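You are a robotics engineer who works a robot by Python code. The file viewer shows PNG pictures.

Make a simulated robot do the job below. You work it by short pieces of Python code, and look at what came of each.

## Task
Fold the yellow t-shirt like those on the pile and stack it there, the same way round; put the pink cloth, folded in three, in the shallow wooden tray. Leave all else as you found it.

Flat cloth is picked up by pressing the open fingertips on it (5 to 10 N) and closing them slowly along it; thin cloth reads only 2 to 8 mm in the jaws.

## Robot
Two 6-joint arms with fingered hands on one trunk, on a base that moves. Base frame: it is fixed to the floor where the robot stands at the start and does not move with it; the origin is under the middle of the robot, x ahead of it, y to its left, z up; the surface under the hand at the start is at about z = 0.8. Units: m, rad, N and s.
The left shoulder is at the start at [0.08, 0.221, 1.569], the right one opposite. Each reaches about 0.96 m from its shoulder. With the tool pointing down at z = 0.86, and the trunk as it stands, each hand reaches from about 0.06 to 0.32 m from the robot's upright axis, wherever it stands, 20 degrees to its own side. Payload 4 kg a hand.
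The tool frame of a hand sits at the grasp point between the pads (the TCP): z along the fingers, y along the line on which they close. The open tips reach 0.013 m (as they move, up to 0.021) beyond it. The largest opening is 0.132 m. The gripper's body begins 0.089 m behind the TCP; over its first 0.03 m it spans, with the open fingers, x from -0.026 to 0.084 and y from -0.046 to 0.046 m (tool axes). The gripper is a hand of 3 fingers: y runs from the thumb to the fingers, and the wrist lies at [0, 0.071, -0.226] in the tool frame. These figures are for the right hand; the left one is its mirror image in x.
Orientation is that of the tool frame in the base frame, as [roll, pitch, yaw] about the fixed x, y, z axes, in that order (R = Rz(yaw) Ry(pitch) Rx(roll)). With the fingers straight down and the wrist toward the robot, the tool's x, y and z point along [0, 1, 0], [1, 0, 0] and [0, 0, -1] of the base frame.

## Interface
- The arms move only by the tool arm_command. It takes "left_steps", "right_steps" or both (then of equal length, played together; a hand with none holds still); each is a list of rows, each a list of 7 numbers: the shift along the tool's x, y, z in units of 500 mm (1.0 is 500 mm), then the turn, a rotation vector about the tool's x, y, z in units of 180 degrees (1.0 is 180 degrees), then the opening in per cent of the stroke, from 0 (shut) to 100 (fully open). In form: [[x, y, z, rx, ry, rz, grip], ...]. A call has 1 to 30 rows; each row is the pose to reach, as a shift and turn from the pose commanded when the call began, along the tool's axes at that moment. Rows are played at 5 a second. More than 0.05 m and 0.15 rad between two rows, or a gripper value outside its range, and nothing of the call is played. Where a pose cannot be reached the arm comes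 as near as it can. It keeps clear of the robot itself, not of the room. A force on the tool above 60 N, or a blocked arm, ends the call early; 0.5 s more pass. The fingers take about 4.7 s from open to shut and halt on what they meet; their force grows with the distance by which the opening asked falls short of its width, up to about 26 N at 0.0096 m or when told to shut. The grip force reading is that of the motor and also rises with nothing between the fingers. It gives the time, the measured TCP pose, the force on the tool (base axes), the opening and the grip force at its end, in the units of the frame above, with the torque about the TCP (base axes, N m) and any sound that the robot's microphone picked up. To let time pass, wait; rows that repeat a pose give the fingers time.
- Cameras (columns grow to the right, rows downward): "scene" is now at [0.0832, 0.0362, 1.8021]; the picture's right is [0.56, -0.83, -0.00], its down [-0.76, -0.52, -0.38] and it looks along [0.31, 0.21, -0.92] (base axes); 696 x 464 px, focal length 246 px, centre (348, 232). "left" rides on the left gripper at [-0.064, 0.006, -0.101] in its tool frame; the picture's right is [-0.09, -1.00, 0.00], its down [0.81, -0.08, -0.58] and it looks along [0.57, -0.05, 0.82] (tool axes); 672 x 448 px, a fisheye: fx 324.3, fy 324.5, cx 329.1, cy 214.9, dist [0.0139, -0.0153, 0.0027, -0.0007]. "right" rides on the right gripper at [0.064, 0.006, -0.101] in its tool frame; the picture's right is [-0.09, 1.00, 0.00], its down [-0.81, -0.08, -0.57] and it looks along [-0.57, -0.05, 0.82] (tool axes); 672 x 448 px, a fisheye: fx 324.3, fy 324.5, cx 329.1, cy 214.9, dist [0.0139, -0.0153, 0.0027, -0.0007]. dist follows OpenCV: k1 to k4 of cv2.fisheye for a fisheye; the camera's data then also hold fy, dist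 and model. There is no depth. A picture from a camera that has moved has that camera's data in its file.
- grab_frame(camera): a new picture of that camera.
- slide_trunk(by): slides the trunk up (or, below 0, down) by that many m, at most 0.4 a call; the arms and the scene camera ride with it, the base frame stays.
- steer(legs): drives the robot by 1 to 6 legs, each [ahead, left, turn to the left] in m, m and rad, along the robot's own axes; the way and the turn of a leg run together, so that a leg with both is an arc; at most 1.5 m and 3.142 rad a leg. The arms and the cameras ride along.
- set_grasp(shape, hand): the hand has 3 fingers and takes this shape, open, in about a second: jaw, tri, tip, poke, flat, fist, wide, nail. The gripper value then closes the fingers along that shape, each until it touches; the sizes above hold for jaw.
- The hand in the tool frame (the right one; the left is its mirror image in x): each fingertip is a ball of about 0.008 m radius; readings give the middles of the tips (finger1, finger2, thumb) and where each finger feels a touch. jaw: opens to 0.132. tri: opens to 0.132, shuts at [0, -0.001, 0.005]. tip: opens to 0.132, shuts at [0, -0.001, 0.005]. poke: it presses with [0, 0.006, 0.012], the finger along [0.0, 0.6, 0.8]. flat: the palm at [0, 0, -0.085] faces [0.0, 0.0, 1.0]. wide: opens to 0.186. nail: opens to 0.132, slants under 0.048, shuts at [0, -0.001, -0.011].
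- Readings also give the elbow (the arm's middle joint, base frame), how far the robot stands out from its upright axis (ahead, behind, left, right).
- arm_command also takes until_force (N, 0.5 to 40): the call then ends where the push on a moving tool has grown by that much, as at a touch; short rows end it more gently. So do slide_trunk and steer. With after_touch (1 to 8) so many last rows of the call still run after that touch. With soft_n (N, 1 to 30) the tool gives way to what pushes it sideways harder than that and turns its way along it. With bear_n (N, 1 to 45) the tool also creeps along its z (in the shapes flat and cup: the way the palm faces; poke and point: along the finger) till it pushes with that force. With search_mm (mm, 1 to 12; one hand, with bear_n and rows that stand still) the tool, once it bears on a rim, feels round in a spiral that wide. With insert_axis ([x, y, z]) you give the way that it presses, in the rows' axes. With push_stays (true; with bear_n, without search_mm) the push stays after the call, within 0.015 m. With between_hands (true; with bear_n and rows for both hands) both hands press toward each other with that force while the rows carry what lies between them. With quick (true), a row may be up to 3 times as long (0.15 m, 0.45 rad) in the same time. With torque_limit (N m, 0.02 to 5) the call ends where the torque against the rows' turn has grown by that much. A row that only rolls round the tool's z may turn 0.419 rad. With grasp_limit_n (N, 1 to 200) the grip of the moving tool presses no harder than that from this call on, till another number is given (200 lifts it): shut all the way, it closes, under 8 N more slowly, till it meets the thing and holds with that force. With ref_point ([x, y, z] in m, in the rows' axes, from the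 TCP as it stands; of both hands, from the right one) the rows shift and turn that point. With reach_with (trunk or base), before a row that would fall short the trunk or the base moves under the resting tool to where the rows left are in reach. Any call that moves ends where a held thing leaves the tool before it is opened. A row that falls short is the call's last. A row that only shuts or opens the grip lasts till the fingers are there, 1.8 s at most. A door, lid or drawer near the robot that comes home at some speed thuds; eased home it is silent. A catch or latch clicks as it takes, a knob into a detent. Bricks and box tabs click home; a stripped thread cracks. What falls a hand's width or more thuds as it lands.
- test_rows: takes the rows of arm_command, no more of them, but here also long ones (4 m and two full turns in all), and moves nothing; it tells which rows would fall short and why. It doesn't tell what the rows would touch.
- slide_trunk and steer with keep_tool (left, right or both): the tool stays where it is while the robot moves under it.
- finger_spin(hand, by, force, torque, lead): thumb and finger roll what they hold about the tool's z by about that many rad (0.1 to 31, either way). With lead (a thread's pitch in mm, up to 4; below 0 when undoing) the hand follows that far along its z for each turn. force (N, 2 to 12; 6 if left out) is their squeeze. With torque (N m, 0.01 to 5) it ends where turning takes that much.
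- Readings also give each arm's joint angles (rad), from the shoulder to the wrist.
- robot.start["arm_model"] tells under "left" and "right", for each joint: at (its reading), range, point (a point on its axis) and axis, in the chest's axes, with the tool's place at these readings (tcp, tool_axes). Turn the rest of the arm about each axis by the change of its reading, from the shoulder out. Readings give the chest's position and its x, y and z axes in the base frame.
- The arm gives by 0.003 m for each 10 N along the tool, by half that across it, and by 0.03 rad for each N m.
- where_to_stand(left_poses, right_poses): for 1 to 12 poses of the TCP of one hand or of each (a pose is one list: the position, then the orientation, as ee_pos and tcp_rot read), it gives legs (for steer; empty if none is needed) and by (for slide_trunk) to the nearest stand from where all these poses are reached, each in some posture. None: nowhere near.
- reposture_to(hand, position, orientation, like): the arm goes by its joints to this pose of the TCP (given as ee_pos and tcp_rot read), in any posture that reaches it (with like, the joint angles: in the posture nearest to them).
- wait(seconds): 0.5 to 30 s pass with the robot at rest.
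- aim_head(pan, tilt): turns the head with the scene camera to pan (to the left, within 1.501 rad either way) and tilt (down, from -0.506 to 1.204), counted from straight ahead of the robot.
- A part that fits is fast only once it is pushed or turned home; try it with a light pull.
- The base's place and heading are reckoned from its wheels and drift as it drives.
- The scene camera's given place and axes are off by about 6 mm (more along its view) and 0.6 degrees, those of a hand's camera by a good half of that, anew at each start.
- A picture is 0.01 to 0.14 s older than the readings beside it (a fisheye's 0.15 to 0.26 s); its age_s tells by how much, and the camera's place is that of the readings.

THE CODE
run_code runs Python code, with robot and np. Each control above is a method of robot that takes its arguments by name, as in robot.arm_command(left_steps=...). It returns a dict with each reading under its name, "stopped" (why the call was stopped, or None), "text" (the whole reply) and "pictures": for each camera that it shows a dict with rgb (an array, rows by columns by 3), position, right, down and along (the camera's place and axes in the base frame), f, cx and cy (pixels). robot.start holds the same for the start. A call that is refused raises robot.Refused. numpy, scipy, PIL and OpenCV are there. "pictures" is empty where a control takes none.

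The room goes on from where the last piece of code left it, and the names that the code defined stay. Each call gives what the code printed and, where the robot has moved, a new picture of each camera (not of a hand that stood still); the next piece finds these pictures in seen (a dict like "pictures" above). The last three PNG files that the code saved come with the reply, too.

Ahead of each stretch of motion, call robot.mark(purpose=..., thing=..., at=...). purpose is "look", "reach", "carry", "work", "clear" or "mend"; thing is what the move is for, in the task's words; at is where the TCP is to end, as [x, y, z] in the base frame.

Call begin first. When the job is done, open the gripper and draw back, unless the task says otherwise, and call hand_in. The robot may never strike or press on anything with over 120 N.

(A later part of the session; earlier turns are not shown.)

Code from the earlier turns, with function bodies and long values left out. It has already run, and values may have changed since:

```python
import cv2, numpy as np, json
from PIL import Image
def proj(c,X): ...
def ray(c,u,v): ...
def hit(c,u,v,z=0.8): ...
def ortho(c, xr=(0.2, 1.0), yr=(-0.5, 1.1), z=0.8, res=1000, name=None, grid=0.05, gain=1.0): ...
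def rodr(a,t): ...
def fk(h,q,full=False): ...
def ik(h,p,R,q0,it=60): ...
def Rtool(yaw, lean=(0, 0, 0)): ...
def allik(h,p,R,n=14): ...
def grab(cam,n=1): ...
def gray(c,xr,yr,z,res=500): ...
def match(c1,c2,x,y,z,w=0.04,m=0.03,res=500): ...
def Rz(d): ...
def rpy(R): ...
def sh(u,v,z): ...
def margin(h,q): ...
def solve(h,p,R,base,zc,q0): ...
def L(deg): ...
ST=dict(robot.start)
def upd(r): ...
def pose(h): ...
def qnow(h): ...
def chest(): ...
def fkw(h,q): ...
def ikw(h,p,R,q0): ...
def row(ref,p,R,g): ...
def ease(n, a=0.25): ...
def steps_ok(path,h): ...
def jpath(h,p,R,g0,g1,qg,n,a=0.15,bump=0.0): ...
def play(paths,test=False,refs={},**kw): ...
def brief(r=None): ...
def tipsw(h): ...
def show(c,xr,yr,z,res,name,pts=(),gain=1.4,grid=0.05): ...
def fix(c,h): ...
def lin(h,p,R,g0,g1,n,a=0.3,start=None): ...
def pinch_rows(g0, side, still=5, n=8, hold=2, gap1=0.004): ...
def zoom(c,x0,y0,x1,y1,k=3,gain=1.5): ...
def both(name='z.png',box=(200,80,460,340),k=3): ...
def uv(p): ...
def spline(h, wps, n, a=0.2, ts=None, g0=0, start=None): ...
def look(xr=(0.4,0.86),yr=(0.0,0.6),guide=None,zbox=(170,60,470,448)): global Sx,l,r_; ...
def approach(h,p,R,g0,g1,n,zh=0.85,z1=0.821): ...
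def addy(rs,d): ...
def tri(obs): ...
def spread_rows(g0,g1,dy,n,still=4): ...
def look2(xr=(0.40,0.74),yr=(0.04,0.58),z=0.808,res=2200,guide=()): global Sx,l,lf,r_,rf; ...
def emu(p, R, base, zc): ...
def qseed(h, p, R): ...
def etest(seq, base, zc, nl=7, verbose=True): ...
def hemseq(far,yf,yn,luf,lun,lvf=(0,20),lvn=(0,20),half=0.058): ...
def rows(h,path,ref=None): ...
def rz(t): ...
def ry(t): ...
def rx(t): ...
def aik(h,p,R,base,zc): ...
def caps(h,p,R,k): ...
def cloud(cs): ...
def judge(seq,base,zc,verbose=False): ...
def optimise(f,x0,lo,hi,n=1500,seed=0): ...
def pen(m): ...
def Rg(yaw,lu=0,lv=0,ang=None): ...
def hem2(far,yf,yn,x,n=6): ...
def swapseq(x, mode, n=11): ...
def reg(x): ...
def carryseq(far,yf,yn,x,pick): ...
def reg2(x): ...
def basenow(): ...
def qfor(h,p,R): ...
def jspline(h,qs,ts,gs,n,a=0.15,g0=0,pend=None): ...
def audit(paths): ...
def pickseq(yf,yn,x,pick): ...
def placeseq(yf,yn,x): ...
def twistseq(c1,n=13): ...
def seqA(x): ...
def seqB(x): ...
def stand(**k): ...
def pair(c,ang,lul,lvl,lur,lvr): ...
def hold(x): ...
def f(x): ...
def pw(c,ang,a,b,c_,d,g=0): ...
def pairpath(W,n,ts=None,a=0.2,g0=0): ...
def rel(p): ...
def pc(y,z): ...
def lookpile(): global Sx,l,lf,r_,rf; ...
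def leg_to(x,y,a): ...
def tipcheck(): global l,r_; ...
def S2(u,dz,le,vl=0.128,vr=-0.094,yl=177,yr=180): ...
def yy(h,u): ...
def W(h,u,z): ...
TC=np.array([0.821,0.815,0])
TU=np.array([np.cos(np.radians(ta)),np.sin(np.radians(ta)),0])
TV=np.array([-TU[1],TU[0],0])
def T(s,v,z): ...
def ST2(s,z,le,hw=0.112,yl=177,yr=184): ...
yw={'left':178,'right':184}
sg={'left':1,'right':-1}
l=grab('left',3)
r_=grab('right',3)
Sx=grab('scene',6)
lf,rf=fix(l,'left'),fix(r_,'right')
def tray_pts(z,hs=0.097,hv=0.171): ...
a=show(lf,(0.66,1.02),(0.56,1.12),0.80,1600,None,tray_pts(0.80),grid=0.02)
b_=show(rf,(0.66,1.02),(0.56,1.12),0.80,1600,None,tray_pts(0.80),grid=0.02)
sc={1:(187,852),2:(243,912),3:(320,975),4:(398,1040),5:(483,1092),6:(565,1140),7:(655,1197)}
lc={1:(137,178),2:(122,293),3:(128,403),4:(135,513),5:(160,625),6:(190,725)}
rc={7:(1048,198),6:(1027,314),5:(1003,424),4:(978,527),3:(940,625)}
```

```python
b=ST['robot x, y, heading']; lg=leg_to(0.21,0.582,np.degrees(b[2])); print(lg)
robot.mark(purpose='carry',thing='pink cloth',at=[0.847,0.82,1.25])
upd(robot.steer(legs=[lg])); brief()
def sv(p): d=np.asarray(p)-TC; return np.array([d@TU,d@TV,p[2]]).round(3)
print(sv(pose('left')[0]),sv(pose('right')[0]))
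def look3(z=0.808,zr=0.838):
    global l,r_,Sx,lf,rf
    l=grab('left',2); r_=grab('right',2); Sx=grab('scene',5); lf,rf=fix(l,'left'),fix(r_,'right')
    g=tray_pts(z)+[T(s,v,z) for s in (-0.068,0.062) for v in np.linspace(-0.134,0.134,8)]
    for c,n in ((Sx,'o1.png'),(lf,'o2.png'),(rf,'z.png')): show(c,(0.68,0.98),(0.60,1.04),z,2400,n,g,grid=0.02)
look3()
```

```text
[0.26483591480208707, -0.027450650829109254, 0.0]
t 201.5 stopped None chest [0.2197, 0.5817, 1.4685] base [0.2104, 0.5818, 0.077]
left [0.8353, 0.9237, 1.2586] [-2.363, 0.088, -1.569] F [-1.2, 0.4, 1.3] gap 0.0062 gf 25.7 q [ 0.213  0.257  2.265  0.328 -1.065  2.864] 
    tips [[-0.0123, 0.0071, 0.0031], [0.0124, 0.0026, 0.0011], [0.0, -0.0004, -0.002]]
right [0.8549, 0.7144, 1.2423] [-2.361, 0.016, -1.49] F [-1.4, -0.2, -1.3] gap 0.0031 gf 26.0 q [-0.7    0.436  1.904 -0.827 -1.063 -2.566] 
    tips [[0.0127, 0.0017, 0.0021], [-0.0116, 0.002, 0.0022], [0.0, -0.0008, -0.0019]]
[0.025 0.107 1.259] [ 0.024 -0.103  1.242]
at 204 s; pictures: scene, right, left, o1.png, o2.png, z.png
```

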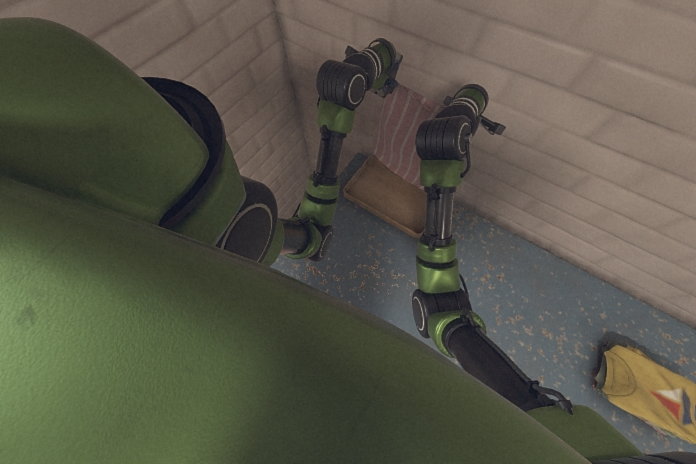

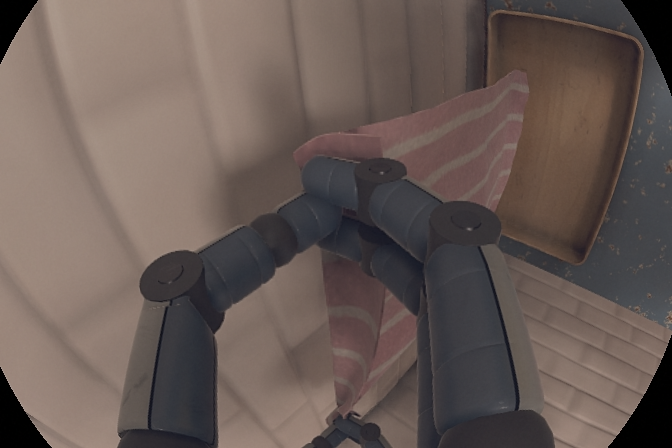

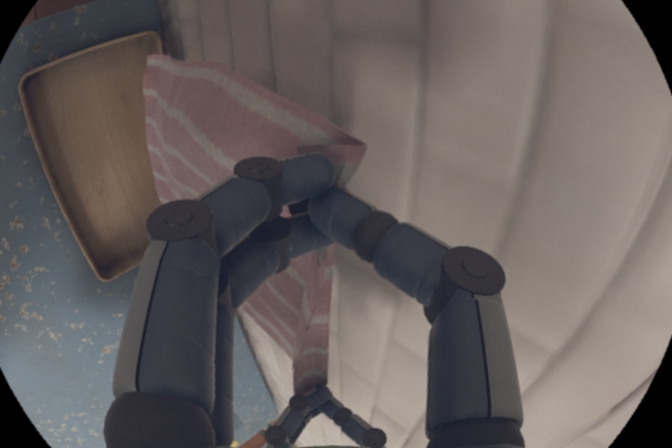

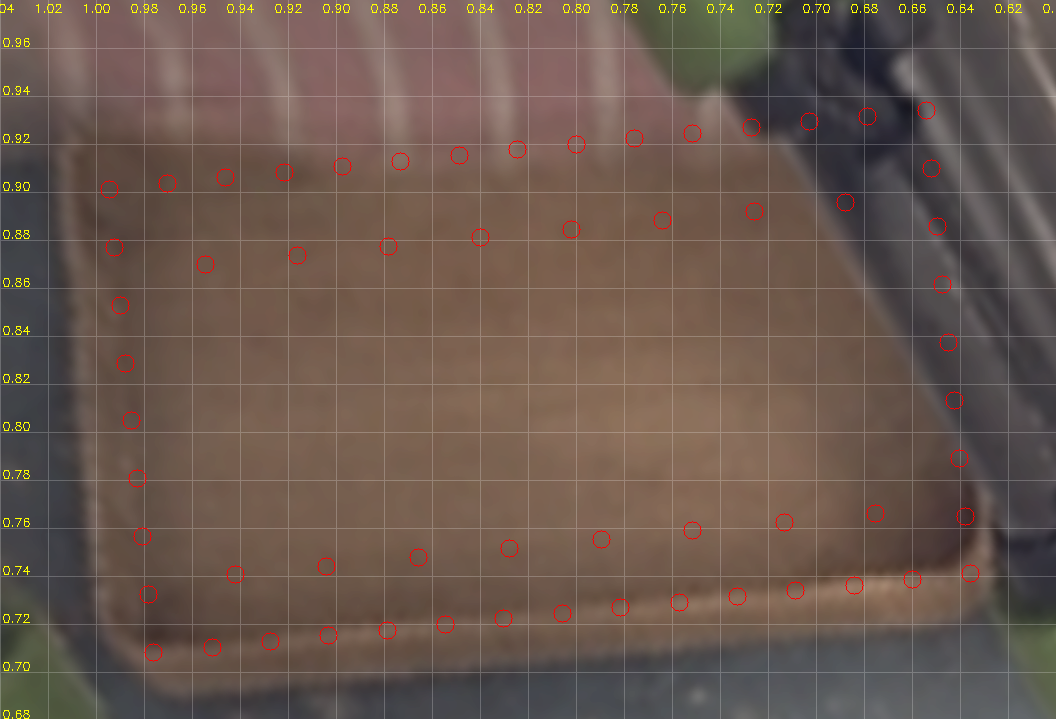

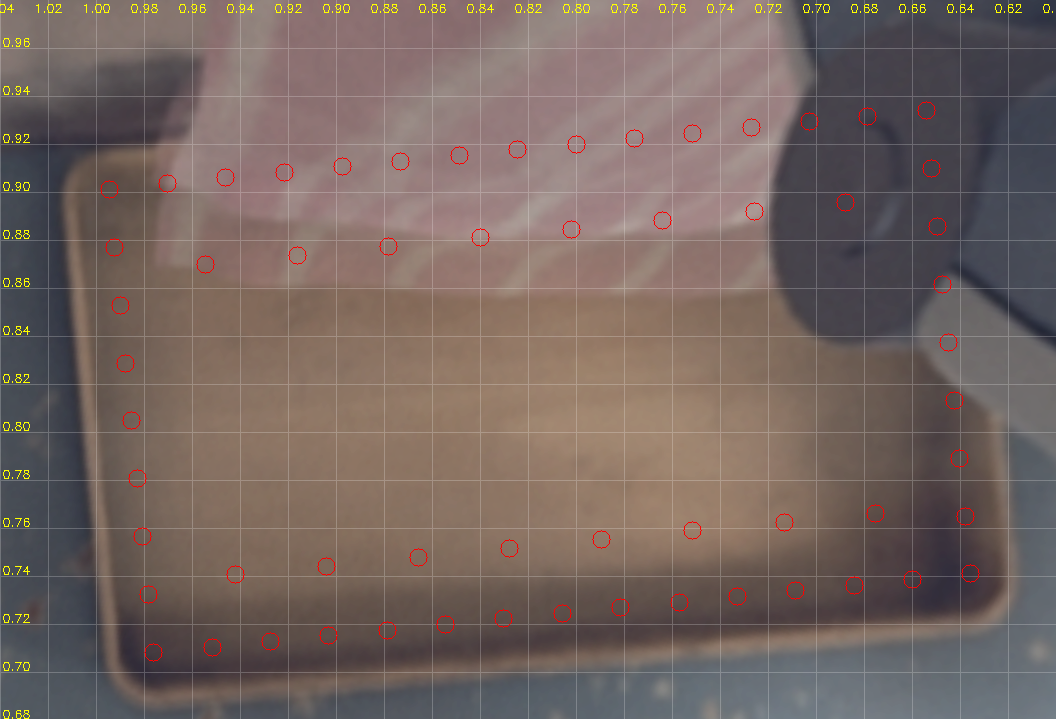

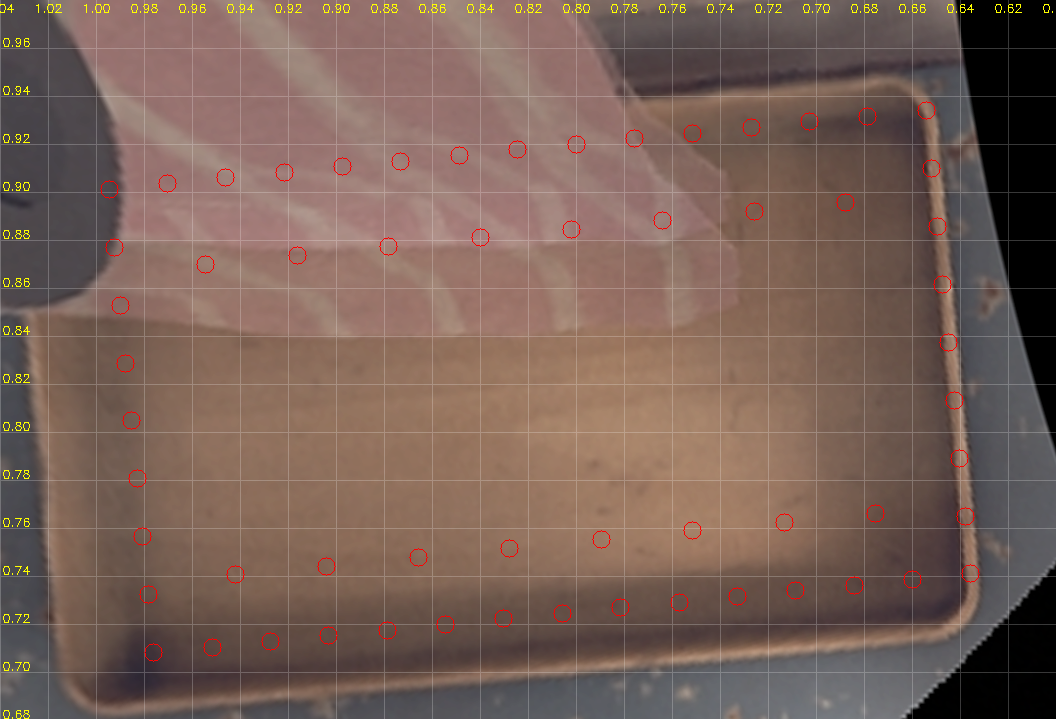

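```python
ims=[]
for k in range(8):
    c=fix(grab('right',1),'right'); ims.append(show(c,(0.78,0.94),(0.68,1.0),0.905,1500,None,grid=0.02))
Image.fromarray(np.vstack([np.hstack(ims[i:i+2]) for i in range(0,8,2)])).save('o1.png')
```

```text
at 204 s; pictures: o1.png
```

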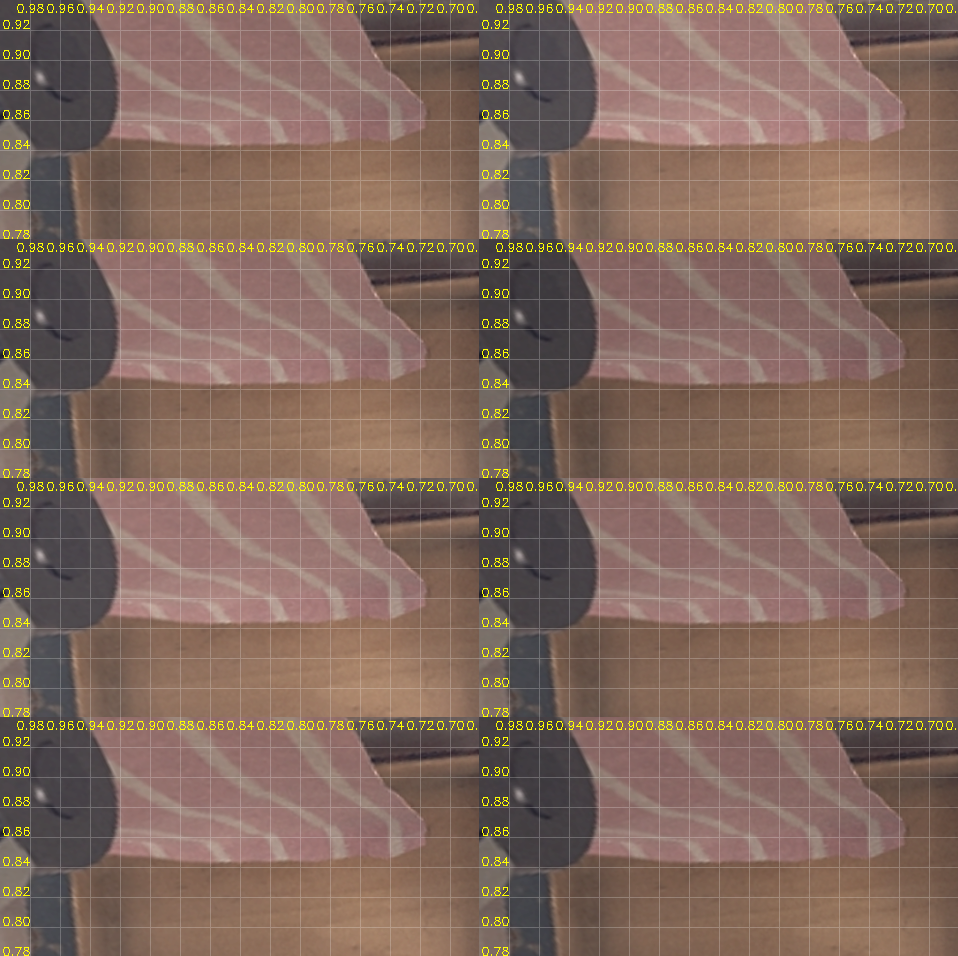

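```python
l=grab('left',6); r_=grab('right',6); Sx=grab('scene',8); lf,rf=fix(l,'left'),fix(r_,'right')
Image.fromarray(l['rgb']).crop((130,40,270,210)).resize((980,1190),Image.BICUBIC).point(lambda v:min(255,max(0,(v-40)*2.4))).save('o1.png')
Image.fromarray(r_['rgb']).crop((410,55,550,225)).resize((980,1190),Image.BICUBIC).point(lambda v:min(255,max(0,(v-40)*2.2))).save('o2.png')
Image.fromarray(Sx['rgb']).crop((355,70,455,200)).resize((1000,1300),Image.BICUBIC).point(lambda v:min(255,max(0,(v-30)*2.2))).save('z.png')
print(lf['position'],rf['position'])
```

```text
[0.759 0.985 1.331] [0.781 0.643 1.307]
at 204 s; pictures: o1.png, o2.png, z.png
```

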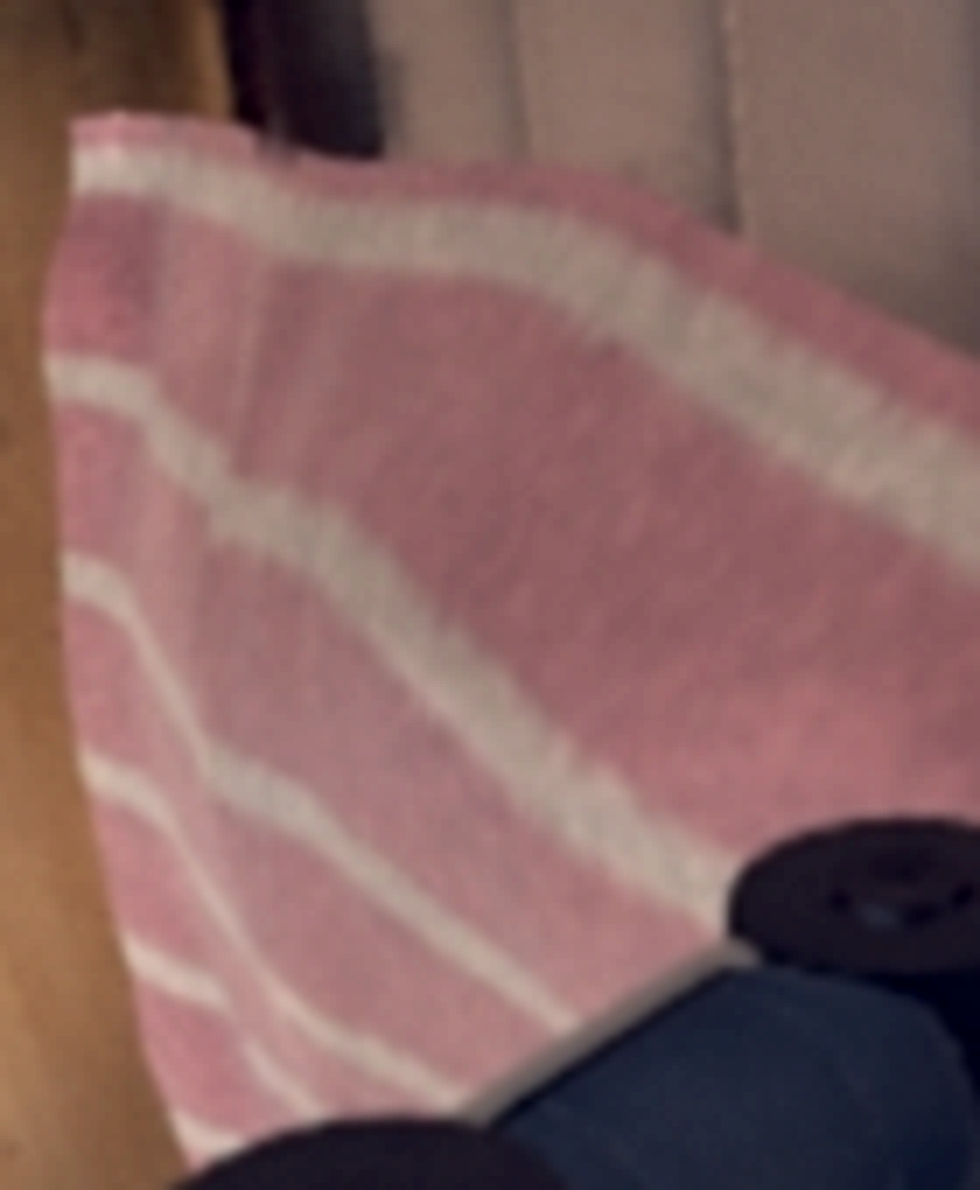

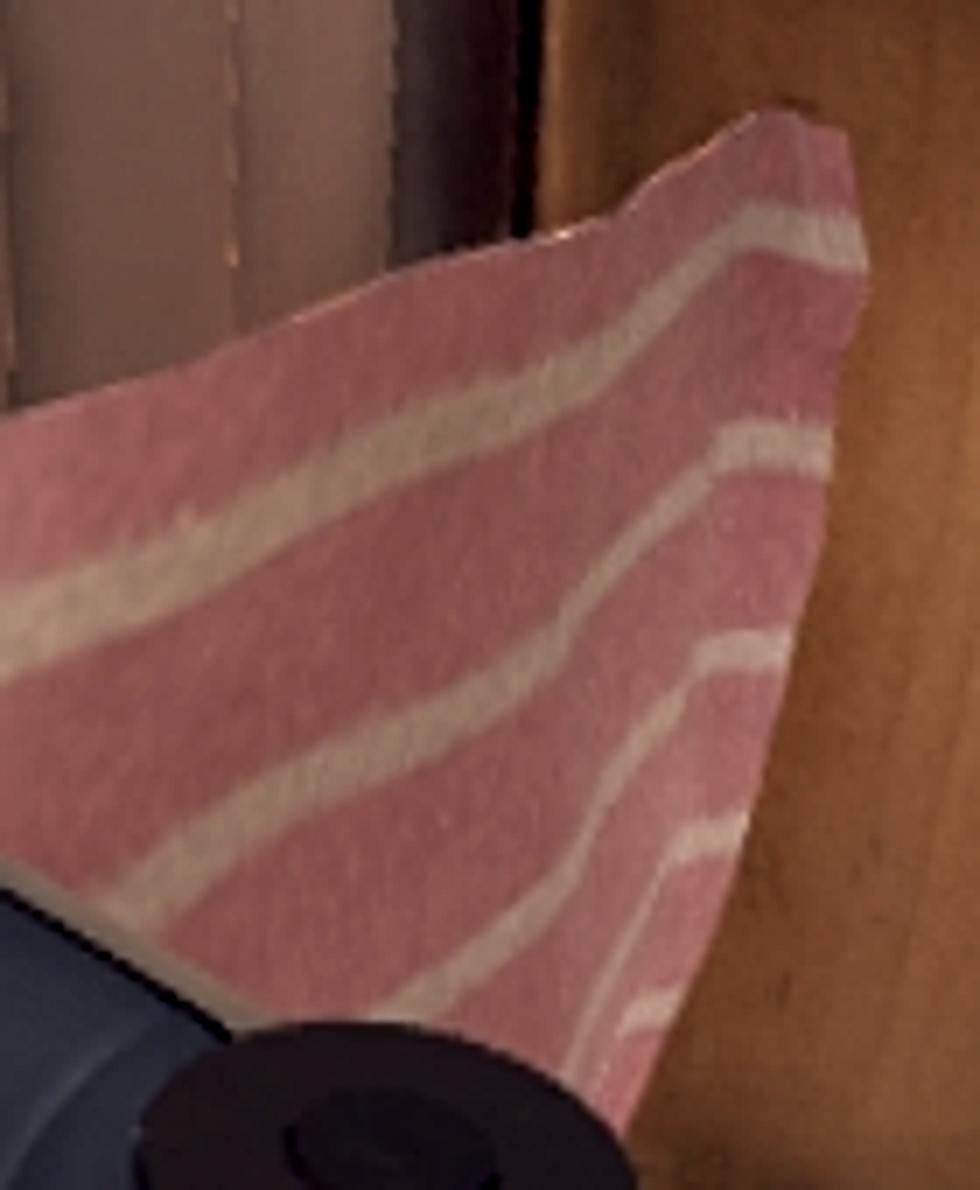

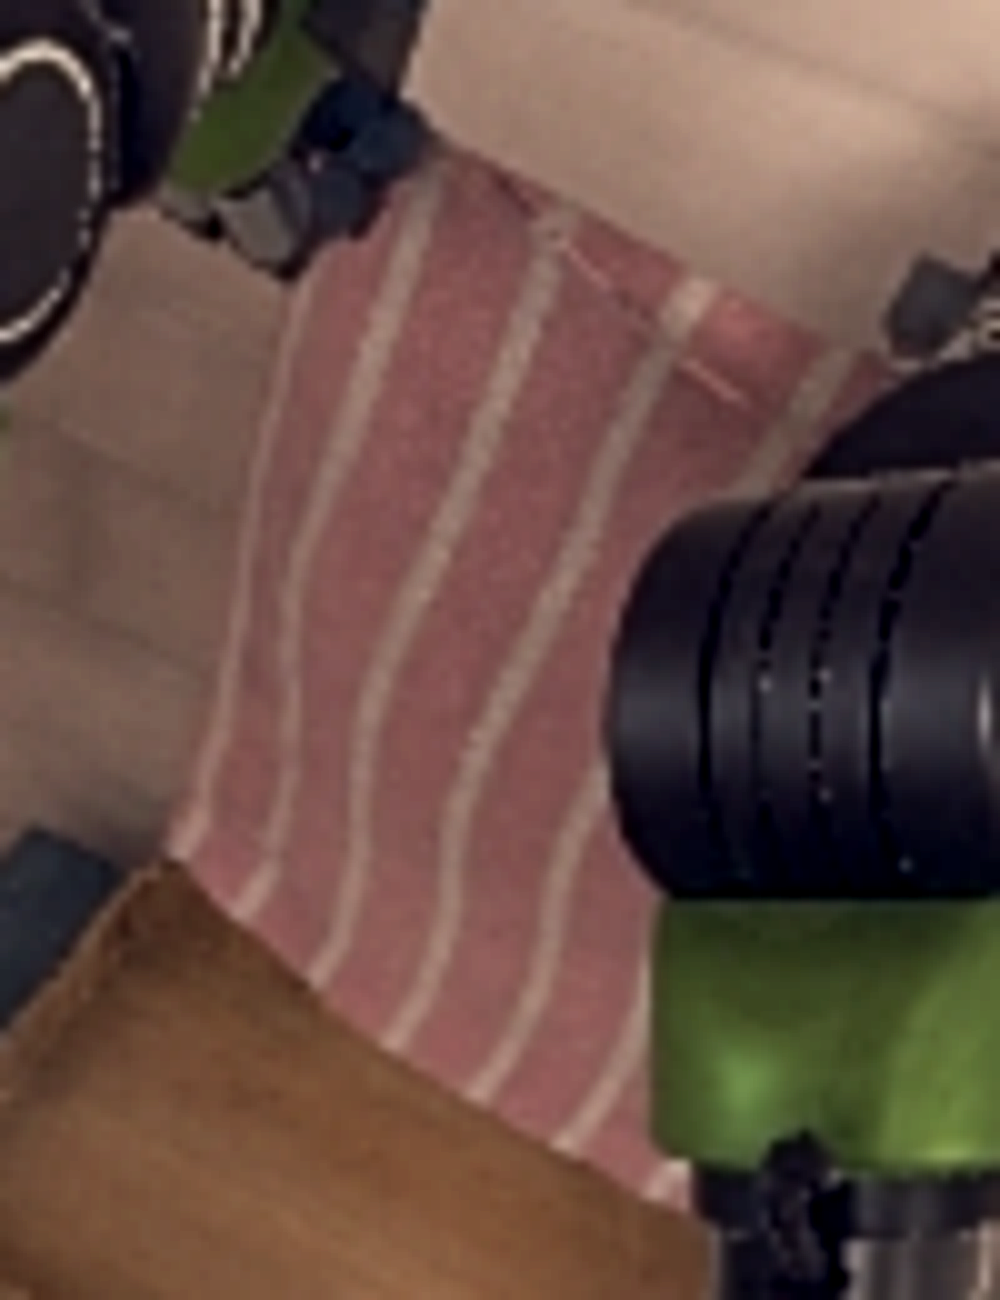

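```python
Lp=lambda u,v:(lf,130+u/7-0.5,40+v/7-0.5); Rp=lambda u,v:(rf,410+u/7-0.5,55+v/7-0.5)
for n,a,b_ in [('3 end',(65,572),(675,1005)),('3 kink',(128,605),(622,1022)),('4 end',(88,770),(745,830)),('4 kink',(165,820),(668,858)),('5 end',(130,957),(790,645)),('5 kink',(228,1003),(695,665)),('6 end',(182,1135),(832,447))]:
    X,e=tri([Lp(*a),Rp(*b_)]); print(n,X.round(3),sv(X),e)
def onplane(c,u,v,y):
    d=ray(c,u,v); p=np.array(c['position']); return p+d*(y-p[1])/d[1]
for pts,y in [([(832,447),(720,455),(640,540),(560,635),(450,720),(300,785),(130,915)],0.772),([(790,645),(695,665),(620,770),(560,885),(400,1010)],0.812),([(862,245),(745,232),(680,290),(600,360),(400,450),(200,560),(0,645)],0.732)]:
    print([sv(onplane(*Rp(*p),y))[[0,2]].tolist() for p in pts])
```

```text
3 end [0.847 0.894 0.903] [0.034 0.076 0.903] [[-0.1, -0.0], [-0.1, -0.0]]
3 kink [0.853 0.889 0.924] [0.039 0.071 0.924] [[-0.3, 0.0], [-0.3, -0.1]]
4 end [0.845 0.854 0.898] [0.028 0.036 0.898] [[-0.4, 0.1], [-0.4, -0.1]]
4 kink [0.852 0.849 0.929] [0.035 0.031 0.929] [[0.0, -0.0], [0.0, 0.0]]
5 end [0.846 0.814 0.898] [ 0.025 -0.004  0.898] [[-0.2, 0.0], [-0.2, -0.1]]
5 kink [0.857 0.811 0.929] [ 0.035 -0.007  0.929] [[-0.1, 0.0], [-0.1, -0.0]]
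6 end [0.848 0.774 0.899] [ 0.023 -0.044  0.899] [[-0.4, 0.1], [-0.5, -0.1]]
[[0.021, 0.904], [0.036, 0.93], [0.034, 0.981], [0.032, 1.024], [0.034, 1.06], [0.041, 1.088], [0.043, 1.126]]
[[0.024, 0.902], [0.036, 0.927], [0.034, 0.977], [0.029, 1.018], [0.034, 1.064]]
[[0.017, 0.917], [0.034, 0.935], [0.032, 0.982], [0.029, 1.027], [0.035, 1.08], [0.038, 1.124], [0.042, 1.153]]
at 204 s; pictures: none, as the robot has not moved
```

```python
def simchain(rows_,c,mu,kink,gap0,lag=0.09,T_extra=1.0,drag=1.0):
    n=24; dl=0.015; g=9.81; B=c**3*g  # unit mass per length
    dt=2.5e-4; x=np.zeros((n+1,2)); x[:,1]=gap0+dl*np.arange(n+1)[::-1]; v=np.zeros_like(x)
    rest=np.zeros(n-1); rest[-2]=-kink; top0=x[0].copy(); top=top0.copy(); f1=top.copy(); ks=0.12*dl/dt**2; m=dl
    tt=np.arange(len(rows_)+1)*0.2; rr=np.vstack([[0,0],rows_]); pre=1.0; toe0=None
    for i in range(int((pre+tt[-1]+T_extra)/dt)):
        t=i*dt-pre; aim=top0+np.array([np.interp(t,tt,rr[:,0]),np.interp(t,tt,rr[:,1])])
        f1+=(aim-f1)*dt/lag; top+=(f1-top)*dt/lag
        e=np.diff(x,axis=0); ln=np.hypot(e[:,0],e[:,1]); u=e/ln[:,None]; dv=(np.diff(v,axis=0)*u).sum(1)
        F=np.zeros_like(x); F[:,1]-=m*g; fs=(ks*(ln-dl)+0.15*m/dt*dv)[:,None]*u; F[:-1]+=fs; F[1:]-=fs
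        an=np.arctan2(u[:-1,0]*u[1:,1]-u[:-1,1]*u[1:,0],(u[:-1]*u[1:]).sum(1)); nn=np.c_[-u[:,1],u[:,0]]/ln[:,None]
        om=(np.diff(v,axis=0)*nn).sum(1); M=B/dl*((an-rest)+0.01*np.diff(om))
        a=M[:,None]*nn[1:]; b=M[:,None]*nn[:-1]; F[2:]-=a; F[1:-1]+=a+b; F[:-2]-=b
        v+=dt*(F/m-(drag if t>0 else 12)*v)
        k=(x[:,1]+dt*v[:,1]<0); dvn=np.where(k,-x[:,1]/dt-v[:,1],0); v[:,1]+=dvn; v[:,0]-=np.sign(v[:,0])*np.minimum(abs(v[:,0]),mu*dvn)
        x+=dt*v; v[0]=0; x[0]=top
        if toe0 is None and t>=0: toe0=np.degrees(np.arctan2(x[-3,0]-x[-1,0],x[-3,1]-x[-1,1]))
    return x,toe0
import time; t0=time.time()
paths={'45deg slow':[(-0.135*k/10,-0.14*k/10) for k in range(1,11)],
 'lead fast':[(-0.035,-0.008),(-0.075,-0.03),(-0.105,-0.065),(-0.125,-0.105),(-0.135,-0.14)],
 'lead slow':[(-0.015,-0.012),(-0.035,-0.02),(-0.055,-0.028),(-0.075,-0.04),(-0.093,-0.057),(-0.108,-0.078),(-0.12,-0.1),(-0.13,-0.122),(-0.135,-0.14)]}
for nm,pp in paths.items():
    for c_,kk in ((0.02,0.75),):
        for mu in (0.25,0.4,0.6):
            x,toe=simchain(np.array(pp),c_,mu,kk,0.014)
            print(nm,c_,mu,'toe0 %.0f'%toe,'end',x[-1].round(3),'max s %.3f'%x[:,0].max(),'tucked' if x[-1,0]<x[:,0].max()-0.004 else 'ok')
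print(time.time()-t0)
```

```text
45deg slow 0.02 0.25 toe0 14 end [-0.037  0.   ] max s -0.008 tucked
45deg slow 0.02 0.4 toe0 14 end [-0.006  0.   ] max s 0.009 tucked
45deg slow 0.02 0.6 toe0 14 end [-0.004  0.   ] max s 0.011 tucked
lead fast 0.02 0.25 toe0 14 end [-0.039  0.   ] max s -0.039 ok
lead fast 0.02 0.4 toe0 14 end [-0.032  0.   ] max s -0.032 ok
lead fast 0.02 0.6 toe0 14 end [-0.025  0.   ] max s -0.025 ok
lead slow 0.02 0.25 toe0 14 end [-0.025  0.   ] max s -0.025 ok
lead slow 0.02 0.4 toe0 14 end [-0.019  0.   ] max s -0.019 ok
lead slow 0.02 0.6 toe0 14 end [-0.016  0.   ] max s -0.016 ok
8.085148811340332
at 204 s; pictures: none, as the robot has not moved
```

```python
paths={'lead fast':[(-0.035,-0.008),(-0.075,-0.03),(-0.105,-0.065),(-0.125,-0.105),(-0.135,-0.14)],
 'lead mid':[(-0.025,-0.008),(-0.06,-0.02),(-0.092,-0.038),(-0.115,-0.065),(-0.128,-0.10),(-0.135,-0.14)],
 'lead slow':[(-0.015,-0.012),(-0.035,-0.02),(-0.055,-0.028),(-0.075,-0.04),(-0.093,-0.057),(-0.108,-0.078),(-0.12,-0.1),(-0.13,-0.122),(-0.135,-0.14)]}
for nm,pp in paths.items():
    for c_,kk in ((0.02,1.3),):
        for mu in (0.3,0.55):
          o=[]
          for gp in (0.008,0.016,0.026):
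            x,toe=simchain(np.array(pp),c_,mu,kk,gp,T_extra=0.5)
            o.append('%.3f %s'%(x[-1,0],'TUCK' if x[-1,0]<x[:,0].max()-0.004 else 'ok'))
          print(nm,mu,'toe0 %.0f'%toe,o)
```

```text
lead fast 0.3 toe0 24 ['-0.023 ok', '-0.035 ok', '-0.093 TUCK']
lead fast 0.55 toe0 24 ['-0.016 ok', '-0.031 ok', '-0.047 ok']
lead mid 0.3 toe0 24 ['-0.035 ok', '-0.095 TUCK', '-0.123 TUCK']
lead mid 0.55 toe0 24 ['-0.024 ok', '-0.041 ok', '-0.063 ok']
lead slow 0.3 toe0 24 ['-0.059 TUCK', '-0.081 TUCK', '-0.102 TUCK']
lead slow 0.55 toe0 24 ['-0.003 ok', '-0.023 TUCK', '-0.060 TUCK']
at 204 s; pictures: none, as the robot has not moved
```

```python
def HP(s,v,zm,le,rot=0,dz=0.008,hw=0.1045):
    a=np.radians(rot); return {h:(T(s-sg[h]*hw*np.sin(a),v+sg[h]*hw*np.cos(a),zm+sg[h]*dz),Rtool(yw[h],TV*le),0) for h in sg}
e=HP(0.060,-0.021,1.168,-42,5)
P={h:lin(h,e[h][0],e[h][1],0,0,12,a=0.45) for h in sg}
audit(P); t=play(P,test=True); print(t[:100]); assert t.startswith('every')
robot.mark(purpose='carry',thing='pink cloth',at=T(0.06,-0.021,1.168).round(3).tolist())
play(P); brief(); print(sv(pose('left')[0]),sv(pose('right')[0]))
```

```text
clear [0.067 0.066 0.066 0.066 0.066 0.066 0.066 0.066 0.066 0.067 0.067 0.067]
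low {'left': array([1.052, 1.052, 1.051, 1.05 , 1.048, 1.047, 1.046, 1.045, 1.044, 1.044, 1.044, 1.044]), 'right': array([1.083, 1.082, 1.082, 1.081, 1.08 , 1.079, 1.078, 1.078, 1.077, 1.077, 1.077, 1.077])}
steps [array([0.013, 0.007]), array([0.014, 0.007])]
every row is in reach
left fingertips at the last pose, as now bent (base frame): [[0.859, 0.916, 1.
t 207.0 stopped None chest [0.215, 0.5822, 1.4685] base [0.2104, 0.5818, 0.077]
left [0.8621, 0.9034, 1.1766] [-2.408, 0.092, -1.574] F [-1.6, 0.4, 1.7] gap 0.0062 gf 25.5 q [ 0.134  0.183  2.087  0.272 -0.857  2.838] 
    tips [[-0.0123, 0.0071, 0.0031], [0.0124, 0.0026, 0.0011], [0.0, -0.0004, -0.002]]
right [0.8999, 0.6975, 1.161] [-2.401, 0.018, -1.491] F [-1.7, -0.7, -1.1] gap 0.0031 gf 26.3 q [-0.599  0.4    1.71  -0.812 -0.881 -2.445] 
    tips [[0.0127, 0.0017, 0.0021], [-0.0116, 0.002, 0.0022], [0.0, -0.0008, -0.0019]]
[0.049 0.084 1.177] [ 0.067 -0.125  1.161]
at 207 s; pictures: scene, right, left
```

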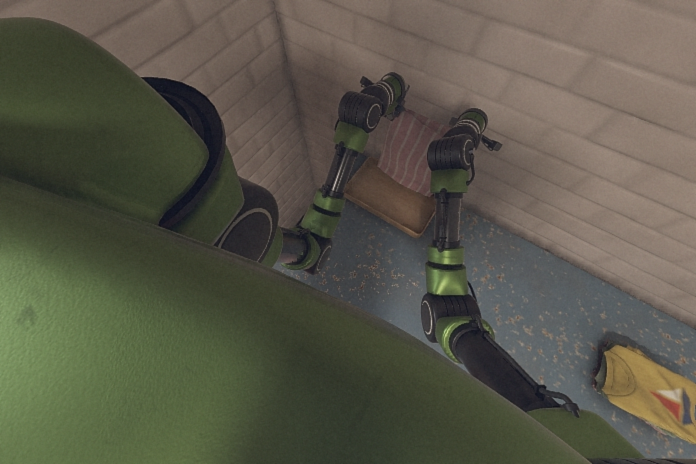

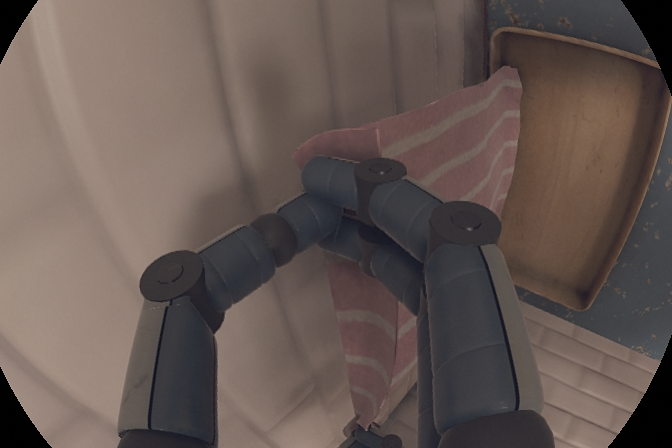

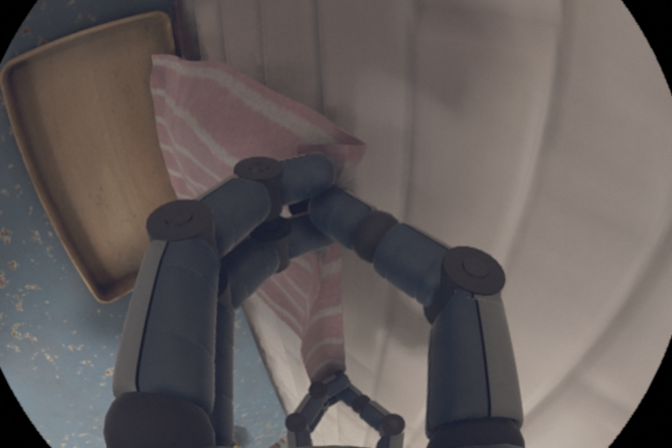

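```python
look3(0.812)
Image.fromarray(np.hstack([np.array(Image.fromarray(l['rgb']).crop((110,30,250,200)).resize((700,850),Image.BICUBIC)),np.array(Image.fromarray(r_['rgb']).crop((430,45,570,215)).resize((700,850),Image.BICUBIC))])).point(lambda v:min(255,max(0,(v-30)*2.2))).save('o1.png')
```

```text
at 208 s; pictures: o2.png, z.png, o1.png
```

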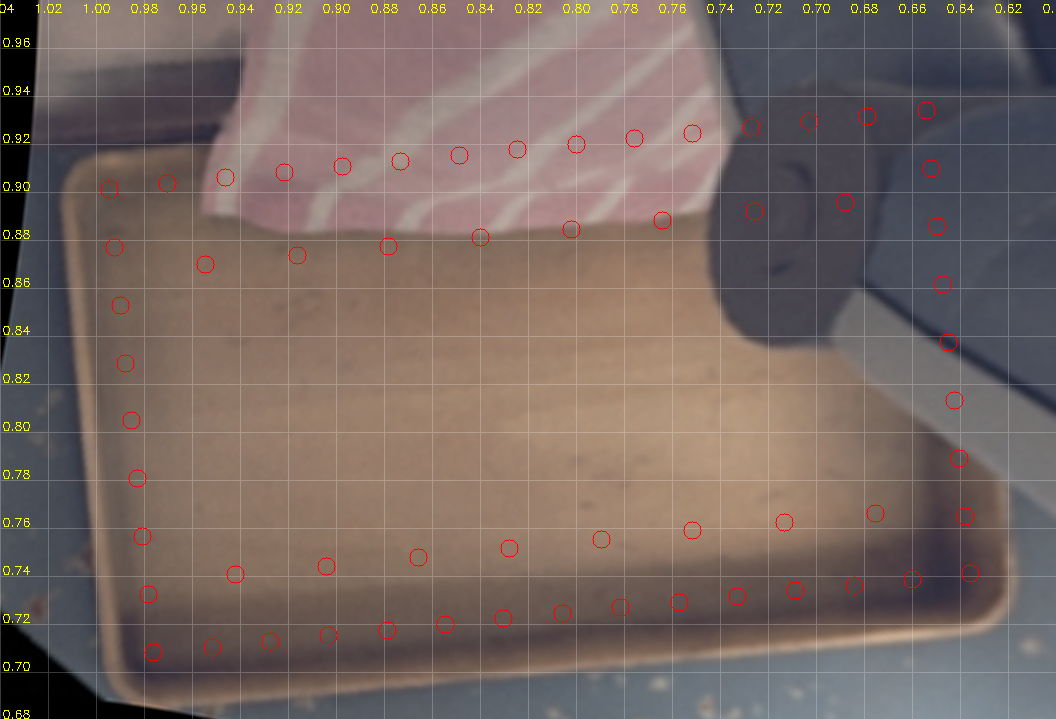

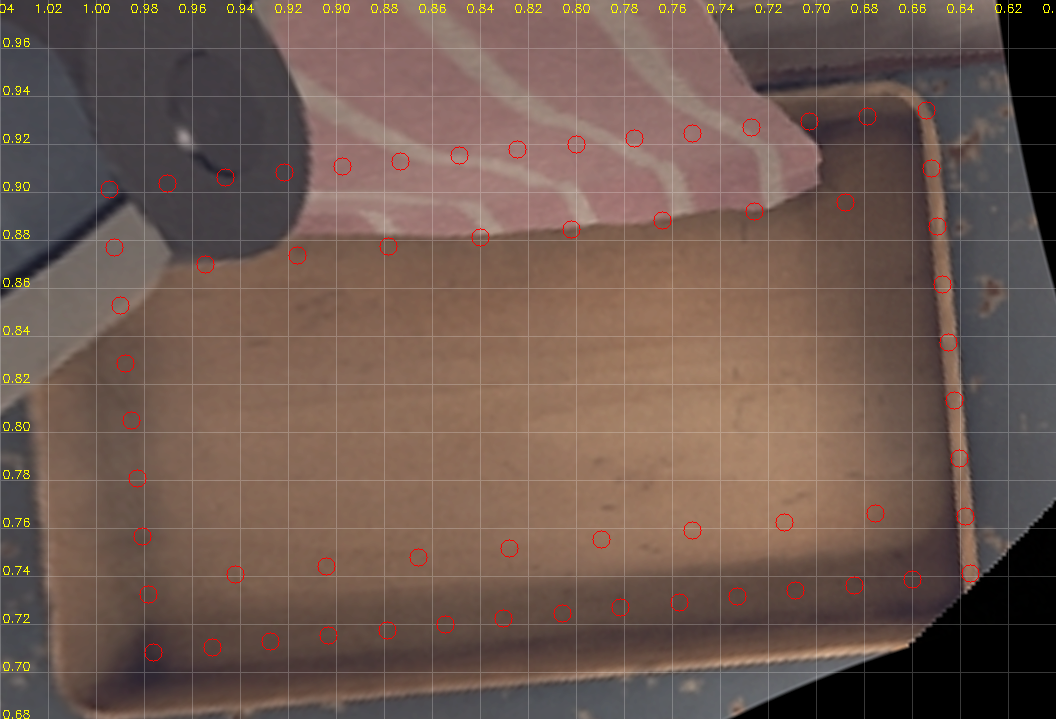

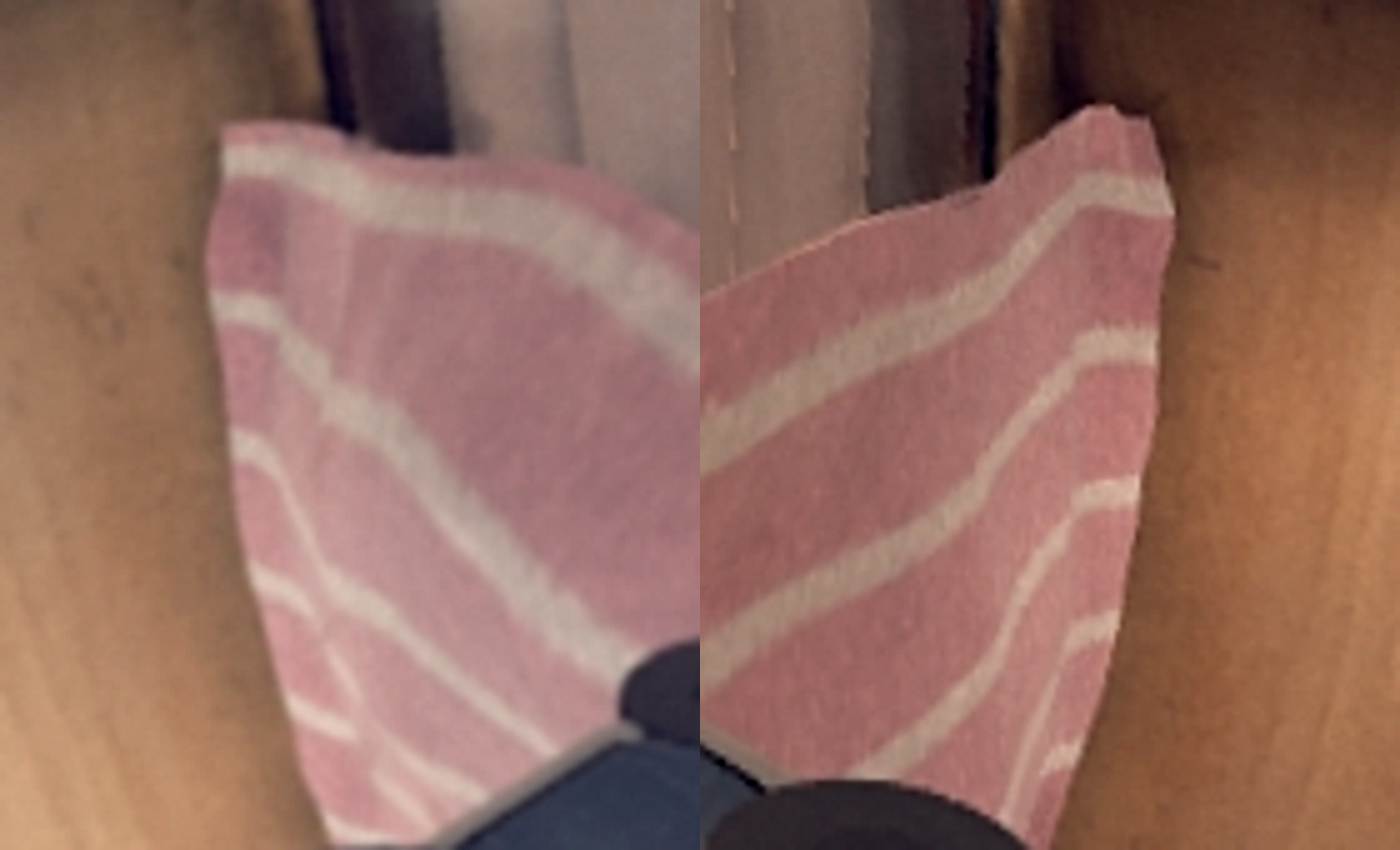

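```python
st=[(-0.035,-0.016),(-0.074,-0.040),(-0.106,-0.074),(-0.129,-0.112),(-0.141,-0.139)]
for mu in (0.3,0.55):
    print([(lambda x:'%.3f %s'%(x[-1,0],'TUCK' if x[-1,0]<x[:,0].max()-0.004 else 'ok'))(simchain(np.array(st),0.02,mu,1.3,gp,T_extra=0.5)[0]) for gp in (0.008,0.014,0.021)])
P={h:[] for h in sg}
for k,(ds,dz) in enumerate(st):
    f=(k+1)/5; e=HP(0.058+ds,-0.021+0.006*f,1.169+dz,-42+8*f,5*(1-f))
    for h in sg: P[h].append(e[h])
audit(P); t=play(P,test=True); print(t[:100]); assert t.startswith('every') and max(steps_ok(P[h],h)[0] for h in P)<0.05
robot.mark(purpose='work',thing='pink cloth',at=T(-0.083,-0.015,1.03).round(3).tolist())
play(P); brief(); print(sv(pose('left')[0]),sv(pose('right')[0]))
look3(0.808)
```

```text
['-0.042 TUCK', '-0.016 ok', '-0.032 ok']
['-0.006 TUCK', '-0.012 ok', '-0.026 ok']
clear [0.067 0.068 0.07  0.072 0.074]
low {'left': array([1.035, 1.029, 1.027, 1.028, 1.021]), 'right': array([1.063, 1.05 , 1.04 , 1.032, 1.005])}
steps [array([0.045, 0.033]), array([0.048, 0.036])]
every row is in reach
left fingertips at the last pose, as now bent (base frame): [[0.725, 0.908, 1.
t 209.1 stopped None chest [0.2134, 0.582, 1.4686] base [0.2104, 0.5818, 0.077]
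left [0.7291, 0.8948, 1.0384] [-2.557, 0.07, -1.586] F [-0.2, 1.0, 0.6] gap 0.0062 gf 26.2 q [ 0.201 -0.232  2.187  0.407 -0.723  2.676] 
    tips [[-0.0123, 0.0071, 0.0031], [0.0124, 0.0026, 0.0011], [0.0, -0.0004, -0.002]]
right [0.7496, 0.6885, 1.0223] [-2.555, 0.012, -1.499] F [-1.3, -0.4, -0.4] gap 0.0031 gf 25.8 q [-0.791  0.065  1.836 -0.956 -0.997 -2.192] 
    tips [[0.0127, 0.0017, 0.0021], [-0.0116, 0.002, 0.0022], [0.0, -0.0008, -0.0019]]
[-0.084  0.088  1.038] [-0.083 -0.119  1.022]
at 210 s; pictures: scene, right, left, o1.png, o2.png, z.png
```

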